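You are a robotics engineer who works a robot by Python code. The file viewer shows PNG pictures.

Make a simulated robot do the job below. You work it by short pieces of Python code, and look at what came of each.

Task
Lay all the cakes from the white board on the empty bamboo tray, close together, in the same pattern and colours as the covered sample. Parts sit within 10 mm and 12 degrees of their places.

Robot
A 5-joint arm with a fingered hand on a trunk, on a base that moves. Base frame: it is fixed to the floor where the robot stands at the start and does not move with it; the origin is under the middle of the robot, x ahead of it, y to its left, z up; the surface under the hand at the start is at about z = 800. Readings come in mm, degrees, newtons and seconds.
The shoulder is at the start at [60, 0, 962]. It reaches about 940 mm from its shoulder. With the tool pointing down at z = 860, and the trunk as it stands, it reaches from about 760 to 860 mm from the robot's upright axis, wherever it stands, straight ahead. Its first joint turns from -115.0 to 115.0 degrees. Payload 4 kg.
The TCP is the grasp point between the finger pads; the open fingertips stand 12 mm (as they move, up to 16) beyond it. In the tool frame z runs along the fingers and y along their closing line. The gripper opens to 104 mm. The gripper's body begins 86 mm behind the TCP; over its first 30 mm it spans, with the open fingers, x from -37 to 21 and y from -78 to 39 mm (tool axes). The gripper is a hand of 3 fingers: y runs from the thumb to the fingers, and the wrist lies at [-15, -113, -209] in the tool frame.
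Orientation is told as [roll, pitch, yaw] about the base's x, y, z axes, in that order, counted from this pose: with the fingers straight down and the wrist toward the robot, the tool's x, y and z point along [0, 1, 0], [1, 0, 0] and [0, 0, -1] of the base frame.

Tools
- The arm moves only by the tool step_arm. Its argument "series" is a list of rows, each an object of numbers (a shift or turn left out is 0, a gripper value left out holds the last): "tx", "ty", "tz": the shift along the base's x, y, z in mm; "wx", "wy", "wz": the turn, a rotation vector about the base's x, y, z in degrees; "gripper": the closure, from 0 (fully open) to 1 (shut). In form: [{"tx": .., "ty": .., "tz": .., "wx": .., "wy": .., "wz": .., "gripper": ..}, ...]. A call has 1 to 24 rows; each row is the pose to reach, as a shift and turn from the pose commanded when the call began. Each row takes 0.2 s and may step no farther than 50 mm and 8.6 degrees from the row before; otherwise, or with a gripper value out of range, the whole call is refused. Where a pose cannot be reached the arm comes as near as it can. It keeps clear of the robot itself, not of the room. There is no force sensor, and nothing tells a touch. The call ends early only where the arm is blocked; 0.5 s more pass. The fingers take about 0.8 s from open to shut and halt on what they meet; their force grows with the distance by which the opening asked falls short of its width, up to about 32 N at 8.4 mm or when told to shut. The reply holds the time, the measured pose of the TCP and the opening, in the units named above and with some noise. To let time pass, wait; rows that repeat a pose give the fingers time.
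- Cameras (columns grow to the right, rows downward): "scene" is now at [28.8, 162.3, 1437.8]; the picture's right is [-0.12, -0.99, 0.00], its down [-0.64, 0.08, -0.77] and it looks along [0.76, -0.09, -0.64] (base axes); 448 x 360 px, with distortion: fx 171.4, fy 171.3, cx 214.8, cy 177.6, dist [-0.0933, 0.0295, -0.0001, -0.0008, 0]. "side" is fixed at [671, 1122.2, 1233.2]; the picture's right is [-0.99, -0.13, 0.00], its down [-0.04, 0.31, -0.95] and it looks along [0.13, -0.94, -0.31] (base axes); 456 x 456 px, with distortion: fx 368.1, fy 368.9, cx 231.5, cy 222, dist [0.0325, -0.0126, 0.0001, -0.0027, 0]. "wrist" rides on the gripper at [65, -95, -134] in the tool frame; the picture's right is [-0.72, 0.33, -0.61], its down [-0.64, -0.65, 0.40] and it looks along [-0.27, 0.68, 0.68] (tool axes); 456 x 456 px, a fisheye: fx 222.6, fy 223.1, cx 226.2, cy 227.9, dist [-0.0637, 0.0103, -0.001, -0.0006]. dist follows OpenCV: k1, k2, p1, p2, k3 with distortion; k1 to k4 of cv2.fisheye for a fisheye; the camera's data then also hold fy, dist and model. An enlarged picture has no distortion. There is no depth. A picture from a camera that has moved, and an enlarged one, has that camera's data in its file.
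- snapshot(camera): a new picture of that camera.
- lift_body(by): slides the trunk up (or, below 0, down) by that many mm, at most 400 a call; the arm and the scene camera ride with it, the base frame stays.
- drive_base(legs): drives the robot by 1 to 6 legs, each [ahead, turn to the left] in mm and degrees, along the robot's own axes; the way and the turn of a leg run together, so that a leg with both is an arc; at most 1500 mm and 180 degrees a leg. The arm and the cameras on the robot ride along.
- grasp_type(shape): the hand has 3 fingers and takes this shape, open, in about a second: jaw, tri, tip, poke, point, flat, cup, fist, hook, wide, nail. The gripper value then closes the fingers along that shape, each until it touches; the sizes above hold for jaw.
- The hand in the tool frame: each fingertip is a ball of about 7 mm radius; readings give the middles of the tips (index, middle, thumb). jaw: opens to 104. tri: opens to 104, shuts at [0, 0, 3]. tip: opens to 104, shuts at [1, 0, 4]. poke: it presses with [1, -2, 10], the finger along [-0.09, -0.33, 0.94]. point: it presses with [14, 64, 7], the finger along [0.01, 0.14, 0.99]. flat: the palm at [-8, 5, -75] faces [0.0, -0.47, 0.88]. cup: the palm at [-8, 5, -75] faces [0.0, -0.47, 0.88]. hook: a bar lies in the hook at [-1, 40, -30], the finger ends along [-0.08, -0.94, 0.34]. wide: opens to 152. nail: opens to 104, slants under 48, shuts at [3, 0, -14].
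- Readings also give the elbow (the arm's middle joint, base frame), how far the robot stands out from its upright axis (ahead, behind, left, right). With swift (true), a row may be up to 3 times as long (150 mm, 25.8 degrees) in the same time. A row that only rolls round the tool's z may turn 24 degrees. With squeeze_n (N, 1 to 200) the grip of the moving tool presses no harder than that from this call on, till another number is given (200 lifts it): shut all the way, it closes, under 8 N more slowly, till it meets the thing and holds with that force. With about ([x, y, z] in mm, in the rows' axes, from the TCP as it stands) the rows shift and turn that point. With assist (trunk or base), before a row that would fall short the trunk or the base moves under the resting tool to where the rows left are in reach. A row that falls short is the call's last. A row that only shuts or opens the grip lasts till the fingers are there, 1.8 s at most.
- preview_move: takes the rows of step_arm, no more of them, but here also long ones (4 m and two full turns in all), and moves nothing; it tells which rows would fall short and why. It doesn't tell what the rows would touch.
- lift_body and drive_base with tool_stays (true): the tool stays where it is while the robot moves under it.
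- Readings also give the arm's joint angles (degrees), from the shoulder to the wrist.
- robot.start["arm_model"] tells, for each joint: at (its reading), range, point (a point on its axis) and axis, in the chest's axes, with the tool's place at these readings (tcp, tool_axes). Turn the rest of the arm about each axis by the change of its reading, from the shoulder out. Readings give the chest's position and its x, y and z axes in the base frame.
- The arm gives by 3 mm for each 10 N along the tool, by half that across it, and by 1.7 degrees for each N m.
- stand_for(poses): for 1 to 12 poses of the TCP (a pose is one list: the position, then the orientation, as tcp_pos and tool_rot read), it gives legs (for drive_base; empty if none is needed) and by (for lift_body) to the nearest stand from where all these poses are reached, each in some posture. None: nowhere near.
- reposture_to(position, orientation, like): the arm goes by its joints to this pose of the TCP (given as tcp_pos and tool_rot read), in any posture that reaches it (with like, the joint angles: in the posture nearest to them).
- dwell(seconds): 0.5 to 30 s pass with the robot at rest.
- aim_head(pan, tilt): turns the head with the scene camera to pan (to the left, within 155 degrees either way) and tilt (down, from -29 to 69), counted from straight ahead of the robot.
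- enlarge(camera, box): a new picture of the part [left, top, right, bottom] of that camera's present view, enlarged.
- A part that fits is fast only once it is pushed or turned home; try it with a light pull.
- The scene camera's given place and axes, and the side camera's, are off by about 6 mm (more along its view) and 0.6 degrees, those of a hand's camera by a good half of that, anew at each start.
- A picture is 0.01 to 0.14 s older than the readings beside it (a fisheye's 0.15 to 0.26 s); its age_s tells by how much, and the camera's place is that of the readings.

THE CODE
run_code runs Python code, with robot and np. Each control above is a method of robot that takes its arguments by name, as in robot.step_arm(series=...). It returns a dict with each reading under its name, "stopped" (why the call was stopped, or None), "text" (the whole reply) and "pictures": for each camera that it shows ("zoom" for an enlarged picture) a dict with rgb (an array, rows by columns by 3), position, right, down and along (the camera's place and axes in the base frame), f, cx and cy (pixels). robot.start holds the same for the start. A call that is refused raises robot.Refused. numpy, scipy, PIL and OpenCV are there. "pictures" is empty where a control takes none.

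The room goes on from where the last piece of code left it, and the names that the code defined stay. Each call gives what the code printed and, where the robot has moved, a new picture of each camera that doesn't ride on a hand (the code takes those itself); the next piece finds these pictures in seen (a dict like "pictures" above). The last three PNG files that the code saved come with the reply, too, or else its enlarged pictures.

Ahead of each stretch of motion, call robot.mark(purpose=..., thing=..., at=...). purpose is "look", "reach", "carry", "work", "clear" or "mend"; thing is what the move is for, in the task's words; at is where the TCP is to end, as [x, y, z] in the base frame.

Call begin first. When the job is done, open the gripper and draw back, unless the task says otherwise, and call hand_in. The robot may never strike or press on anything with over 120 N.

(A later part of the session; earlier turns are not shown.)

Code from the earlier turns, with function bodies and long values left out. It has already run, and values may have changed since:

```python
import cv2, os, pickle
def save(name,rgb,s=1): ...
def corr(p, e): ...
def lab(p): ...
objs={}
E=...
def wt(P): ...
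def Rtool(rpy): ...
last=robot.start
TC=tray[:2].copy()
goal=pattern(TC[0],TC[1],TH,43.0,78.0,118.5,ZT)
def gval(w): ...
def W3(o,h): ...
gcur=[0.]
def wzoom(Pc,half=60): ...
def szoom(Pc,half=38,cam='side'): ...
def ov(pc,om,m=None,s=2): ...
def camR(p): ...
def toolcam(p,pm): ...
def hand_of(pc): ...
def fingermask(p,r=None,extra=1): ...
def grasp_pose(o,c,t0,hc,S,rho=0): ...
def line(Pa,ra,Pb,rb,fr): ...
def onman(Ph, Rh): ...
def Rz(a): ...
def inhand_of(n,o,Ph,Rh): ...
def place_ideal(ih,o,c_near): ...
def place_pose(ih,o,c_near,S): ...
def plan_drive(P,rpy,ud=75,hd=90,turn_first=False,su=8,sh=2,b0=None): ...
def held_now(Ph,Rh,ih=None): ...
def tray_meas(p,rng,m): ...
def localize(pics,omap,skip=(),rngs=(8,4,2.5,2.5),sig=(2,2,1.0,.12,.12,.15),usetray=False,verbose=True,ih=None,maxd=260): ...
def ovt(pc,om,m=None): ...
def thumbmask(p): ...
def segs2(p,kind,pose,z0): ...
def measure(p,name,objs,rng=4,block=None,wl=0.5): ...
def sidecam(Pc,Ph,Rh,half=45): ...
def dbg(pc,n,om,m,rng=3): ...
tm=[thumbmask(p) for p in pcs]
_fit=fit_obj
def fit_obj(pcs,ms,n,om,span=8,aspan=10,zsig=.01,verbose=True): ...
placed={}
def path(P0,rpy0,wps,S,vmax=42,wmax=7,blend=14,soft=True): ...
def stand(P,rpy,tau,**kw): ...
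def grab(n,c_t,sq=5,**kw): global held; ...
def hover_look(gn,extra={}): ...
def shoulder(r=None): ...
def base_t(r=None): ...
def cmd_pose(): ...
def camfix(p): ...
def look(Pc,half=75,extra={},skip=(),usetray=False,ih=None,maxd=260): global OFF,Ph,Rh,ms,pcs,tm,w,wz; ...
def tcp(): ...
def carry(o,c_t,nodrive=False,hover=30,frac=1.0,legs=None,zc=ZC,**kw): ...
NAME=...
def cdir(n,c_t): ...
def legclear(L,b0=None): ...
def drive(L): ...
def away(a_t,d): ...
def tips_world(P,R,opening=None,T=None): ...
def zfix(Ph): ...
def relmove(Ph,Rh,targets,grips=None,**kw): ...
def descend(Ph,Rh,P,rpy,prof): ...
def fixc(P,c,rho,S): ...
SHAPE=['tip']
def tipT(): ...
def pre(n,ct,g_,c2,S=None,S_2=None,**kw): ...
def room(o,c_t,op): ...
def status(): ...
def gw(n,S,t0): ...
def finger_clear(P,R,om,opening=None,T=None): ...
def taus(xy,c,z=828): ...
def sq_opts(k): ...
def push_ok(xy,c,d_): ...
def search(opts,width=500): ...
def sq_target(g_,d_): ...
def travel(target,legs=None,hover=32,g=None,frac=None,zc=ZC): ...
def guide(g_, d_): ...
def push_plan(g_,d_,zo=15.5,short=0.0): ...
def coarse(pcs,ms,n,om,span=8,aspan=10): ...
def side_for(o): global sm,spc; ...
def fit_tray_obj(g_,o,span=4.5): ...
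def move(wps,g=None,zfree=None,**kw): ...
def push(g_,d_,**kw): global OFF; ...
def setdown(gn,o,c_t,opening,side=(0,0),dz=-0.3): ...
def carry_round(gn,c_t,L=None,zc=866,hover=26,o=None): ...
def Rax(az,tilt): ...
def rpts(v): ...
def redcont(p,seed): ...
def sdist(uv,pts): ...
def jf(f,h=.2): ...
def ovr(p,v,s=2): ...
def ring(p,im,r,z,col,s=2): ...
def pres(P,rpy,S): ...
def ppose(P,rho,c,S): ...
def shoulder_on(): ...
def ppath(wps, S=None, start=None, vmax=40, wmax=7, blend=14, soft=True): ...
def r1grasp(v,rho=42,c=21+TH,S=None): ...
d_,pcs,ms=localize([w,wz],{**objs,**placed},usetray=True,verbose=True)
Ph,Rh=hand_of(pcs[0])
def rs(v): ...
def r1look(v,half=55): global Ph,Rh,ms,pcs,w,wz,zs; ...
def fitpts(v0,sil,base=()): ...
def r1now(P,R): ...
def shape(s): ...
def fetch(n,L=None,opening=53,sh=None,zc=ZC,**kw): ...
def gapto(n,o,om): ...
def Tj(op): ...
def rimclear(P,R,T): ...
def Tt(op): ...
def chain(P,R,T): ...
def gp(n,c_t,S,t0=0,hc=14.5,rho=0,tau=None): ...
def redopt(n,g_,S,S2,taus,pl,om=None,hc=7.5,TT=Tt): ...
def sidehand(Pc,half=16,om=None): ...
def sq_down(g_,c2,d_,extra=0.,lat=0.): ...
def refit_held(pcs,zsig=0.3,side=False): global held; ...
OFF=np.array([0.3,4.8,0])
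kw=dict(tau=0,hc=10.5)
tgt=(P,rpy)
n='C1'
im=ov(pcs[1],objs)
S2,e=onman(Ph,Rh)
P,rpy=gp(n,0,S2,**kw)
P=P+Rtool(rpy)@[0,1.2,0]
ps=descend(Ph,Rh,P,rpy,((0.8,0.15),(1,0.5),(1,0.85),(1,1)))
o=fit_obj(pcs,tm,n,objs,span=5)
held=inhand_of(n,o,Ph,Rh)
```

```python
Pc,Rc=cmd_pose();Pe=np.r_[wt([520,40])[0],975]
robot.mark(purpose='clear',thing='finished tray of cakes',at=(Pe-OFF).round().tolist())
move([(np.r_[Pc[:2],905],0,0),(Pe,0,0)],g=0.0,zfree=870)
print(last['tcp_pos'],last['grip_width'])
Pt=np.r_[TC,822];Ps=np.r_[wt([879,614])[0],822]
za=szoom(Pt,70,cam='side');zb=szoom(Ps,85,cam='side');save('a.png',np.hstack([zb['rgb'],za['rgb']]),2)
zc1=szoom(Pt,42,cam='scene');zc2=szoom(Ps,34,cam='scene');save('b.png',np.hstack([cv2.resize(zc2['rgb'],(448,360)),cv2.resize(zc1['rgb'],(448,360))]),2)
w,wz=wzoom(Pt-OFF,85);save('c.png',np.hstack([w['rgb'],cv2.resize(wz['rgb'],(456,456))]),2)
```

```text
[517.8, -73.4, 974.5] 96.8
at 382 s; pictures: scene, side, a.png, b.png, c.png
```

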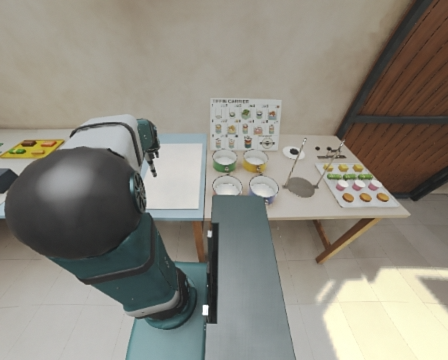

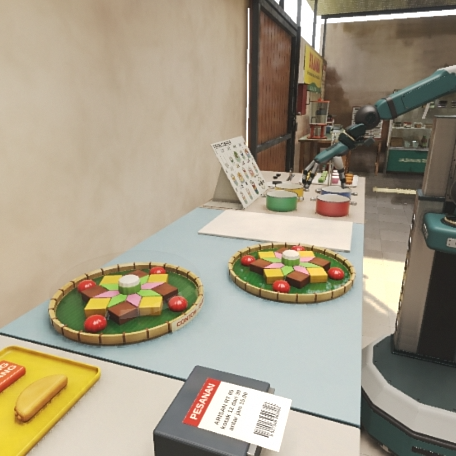

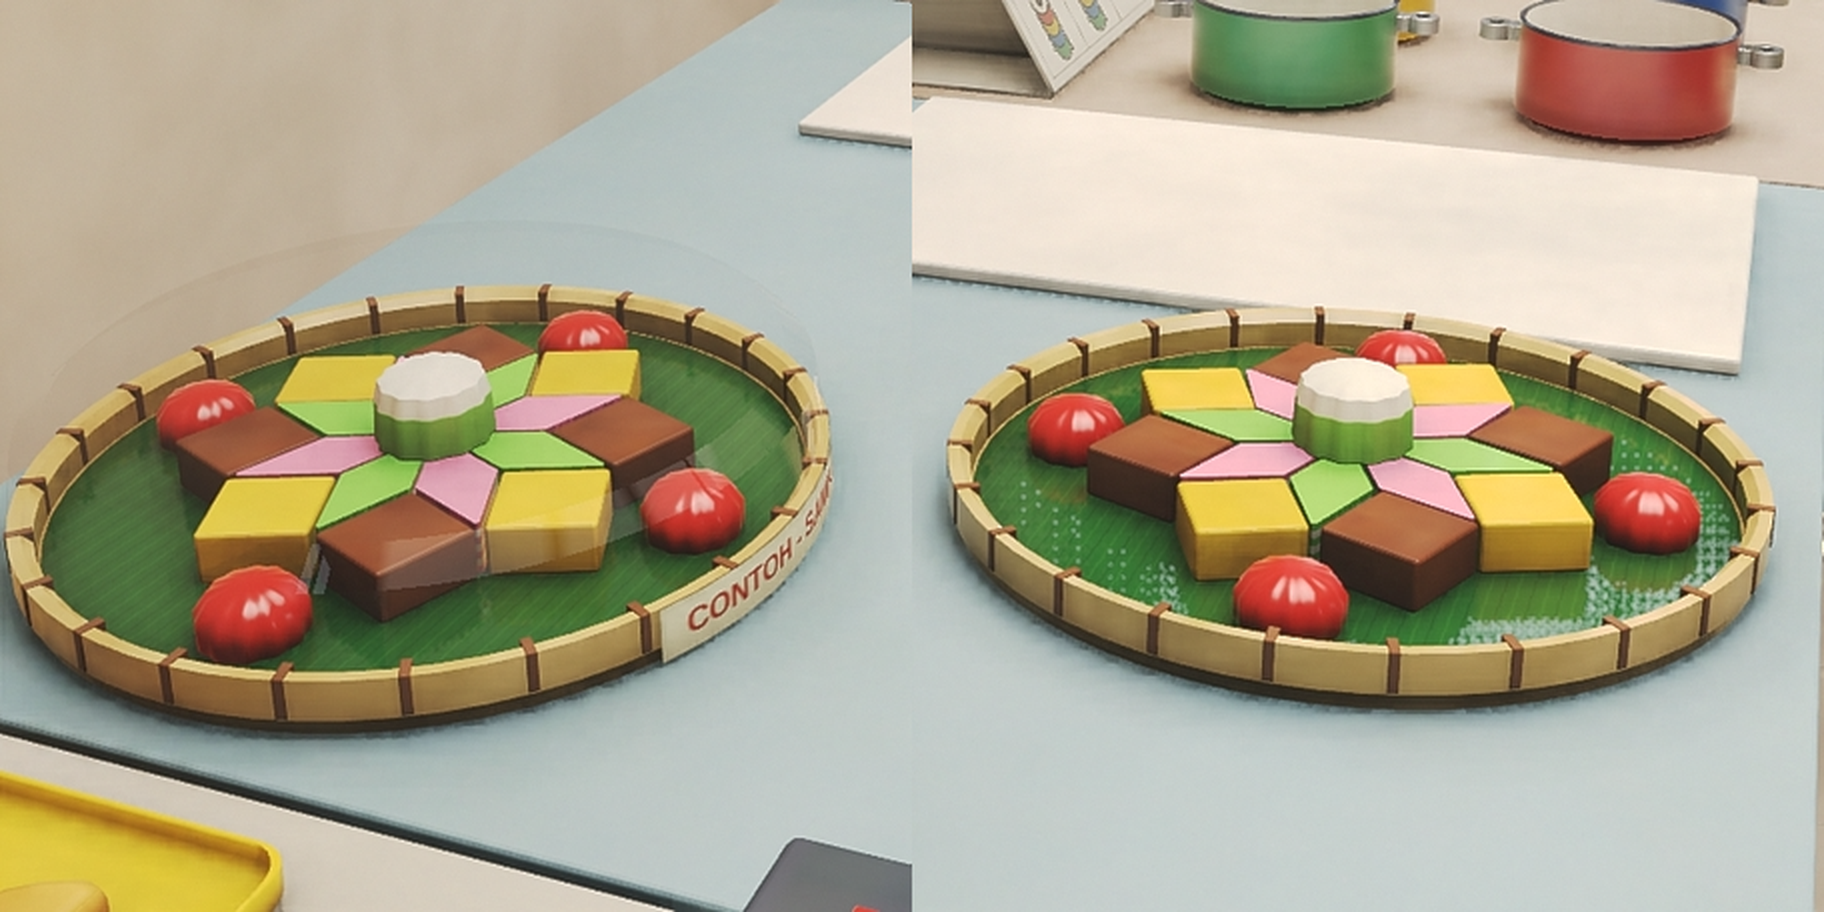

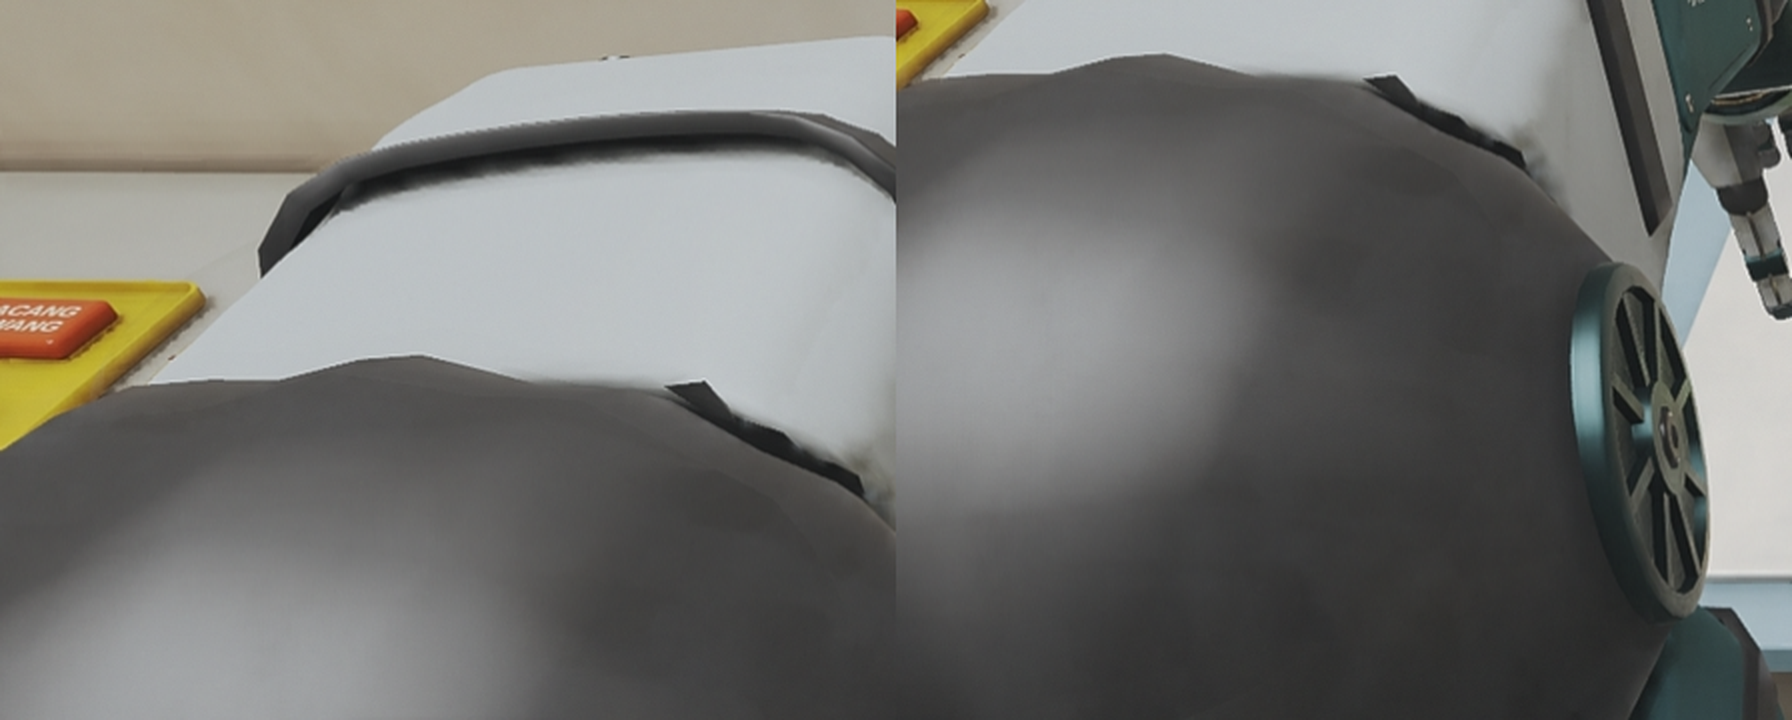

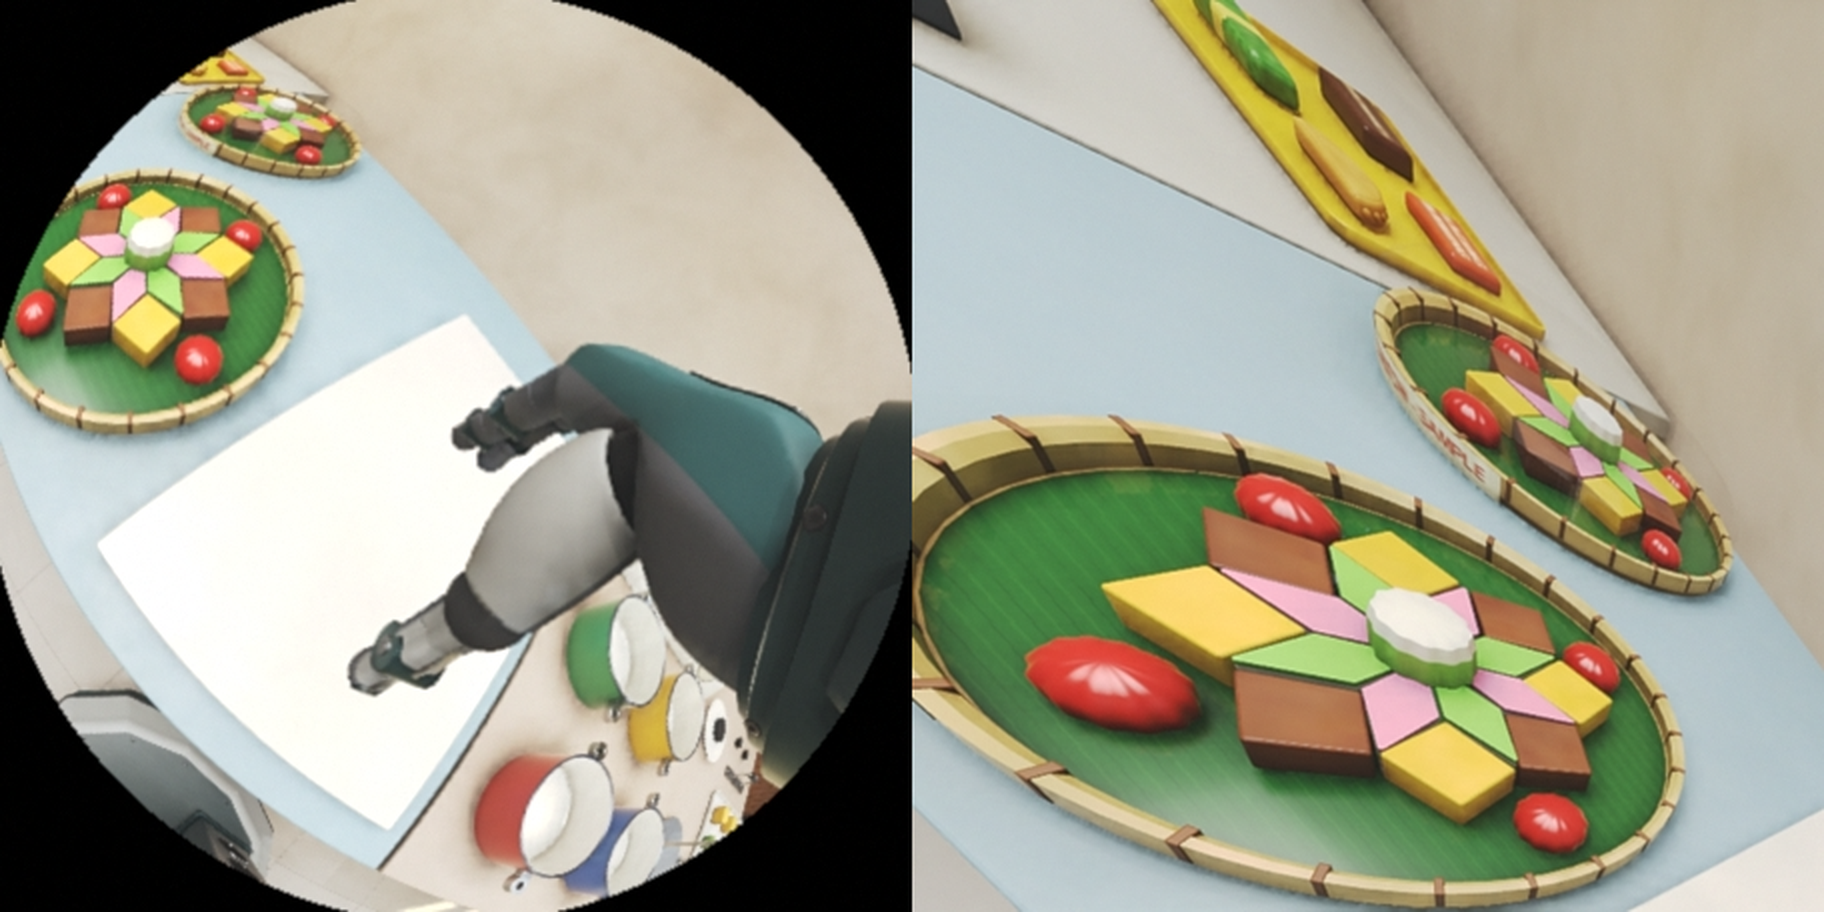

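```python
pa=corr(za,E[1]);pb=corr(zb,E[1]);lab(za);lab(zb);pa=corr(za,E[1]);pb=corr(zb,E[1])
sh_=np.r_[wt([879,614])[0]-TC,0,0];samp={k:v+sh_ for k,v in placed.items()}
save('a.png',np.hstack([ov(pb,samp),ov(pa,placed)]),1)
z0=np.zeros(za['rgb'].shape[:2],np.uint8)
for nm,pc,om in(('tray',pa,placed),('sample',pb,samp)):
    out={}
    for k in om:
        try: out[k]=(_fit([pc],[z0],k,om,rngs=(4,3,2),verbose=False)-om[k])[:3].round(1).tolist()
        except Exception as e: out[k]=str(e)[:20]
    print(nm,out)
```

```text
Gd6 not seen
tray {'Gd4': [0.4, 1.1, -0.7], 'Gd0': [0.4, 1.3, -0.4], 'Pd3': [0.6, 1.2, -0.1], 'Pd5': [-0.0, 0.0, 1.1], 'Pd7': [0.7, 0.9, 0.1], 'Pd1': [1.2, 1.3, -0.6], 'Gd6': [0.0, 0.0, 0.0], 'Gd2': [0.4, -0.1, -0.1], 'Ys7': [-0.4, -1.9, -0.8], 'Rr6': [0.7, 0.8, 0.0], 'Bs4': [1.4, 1.9, -0.9], 'Ys3': [0.5, -0.4, -0.3], 'Rr4': [0.9, -0.4, -0.0], 'Bs6': [0.5, 0.2, -0.8], 'Rr0': [0.4, -0.4, -0.0], 'Bs2': [0.4, 0.2, -0.9], 'Ys5': [0.8, -1.6, 0.6], 'Rr2': [-0.2, -0.1, -0.0], 'Bs0': [-0.5, 0.5, -0.5], 'Ys1': [0.2, -0.6, -0.5], 'Cc': [1.6, 1.9, 0.0]}
Pd7 not seen
sample {'Gd4': [1.2, -0.8, 0.1], 'Gd0': [-0.2, 1.3, 0.4], 'Pd3': [1.5, -1.3, -0.0], 'Pd5': [2.2, 0.4, -0.3], 'Pd7': [0.0, 0.0, 0.0], 'Pd1': [-0.1, -1.1, 0.1], 'Gd6': [0.1, -0.1, -0.5], 'Gd2': [0.3, -1.9, -1.4], 'Ys7': [-0.5, 0.7, -0.3], 'Rr6': [0.7, -0.4, -0.0], 'Bs4': [2.4, 1.9, 2.4], 'Ys3': [1.3, -2.6, 0.2], 'Rr4': [-0.4, -1.9, 0.0], 'Bs6': [1.4, -0.7, -0.7], 'Rr0': [2.2, -0.7, -0.0], 'Bs2': [2.9, -0.2, -0.3], 'Ys5': [2.3, -0.6, 2.7], 'Rr2': [0.7, -0.1, 0.0], 'Bs0': [-0.4, -0.2, -1.4], 'Ys1': [0.9, -2.6, -1.4], 'Cc': [1.2, -0.1, 0.0]}
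at 382 s; pictures: a.png
```

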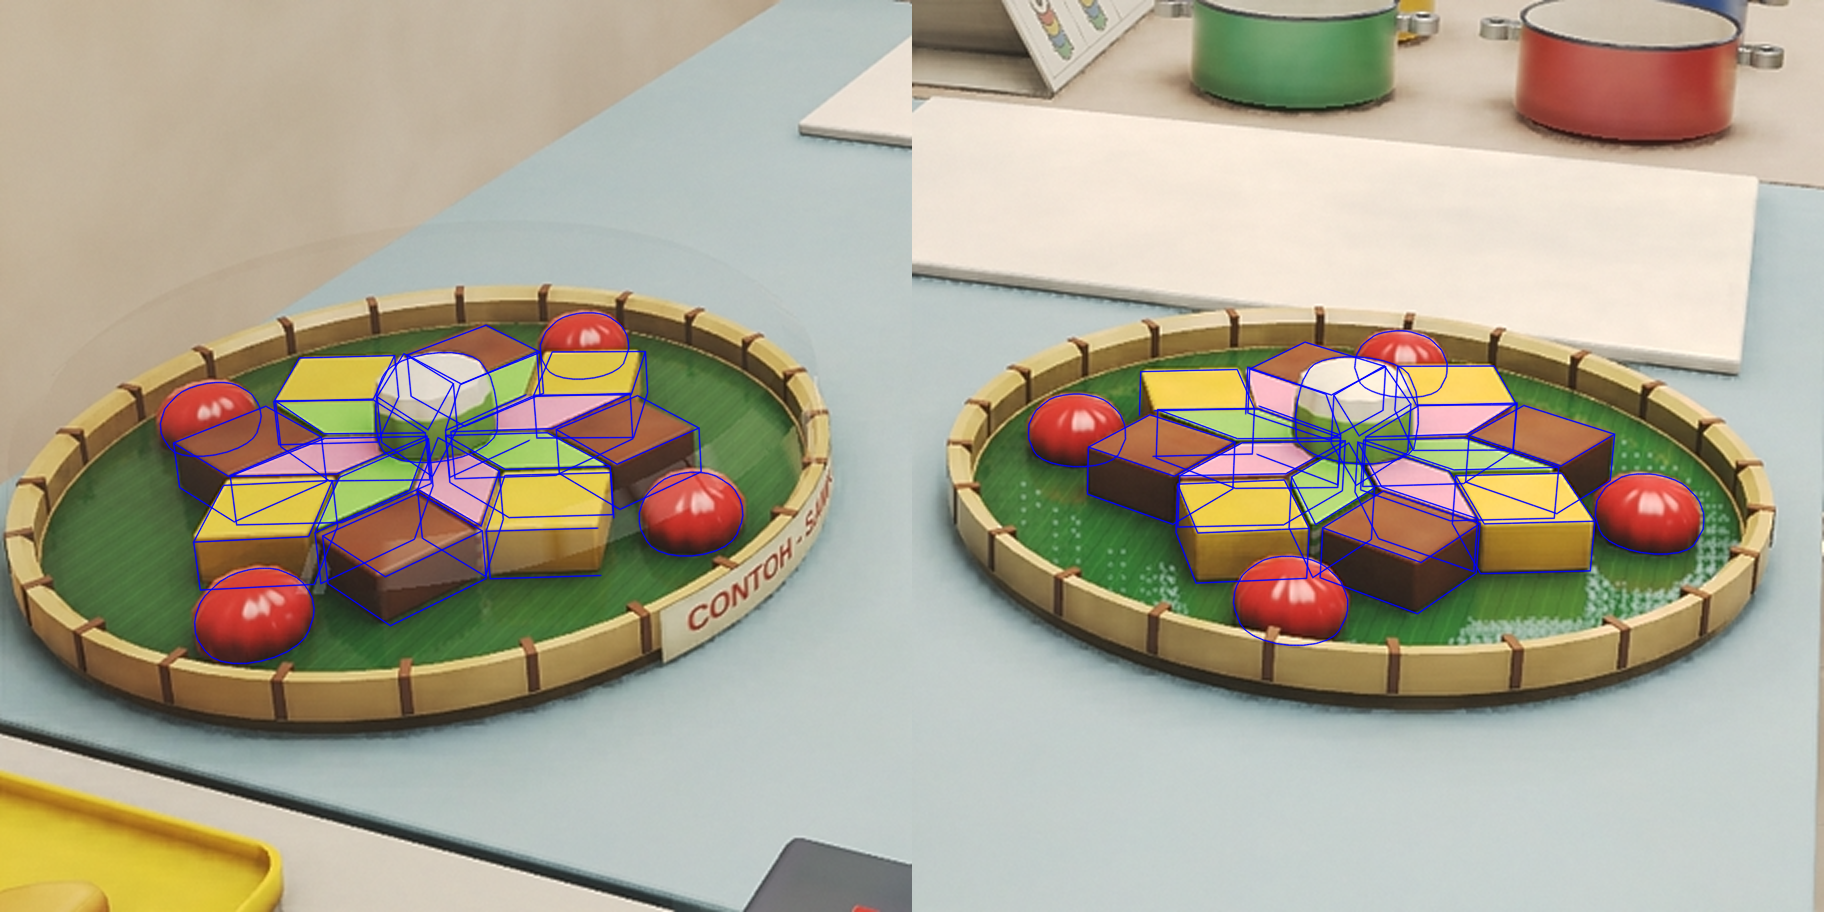

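Request:
hand_in()

```text
Handed in.
```

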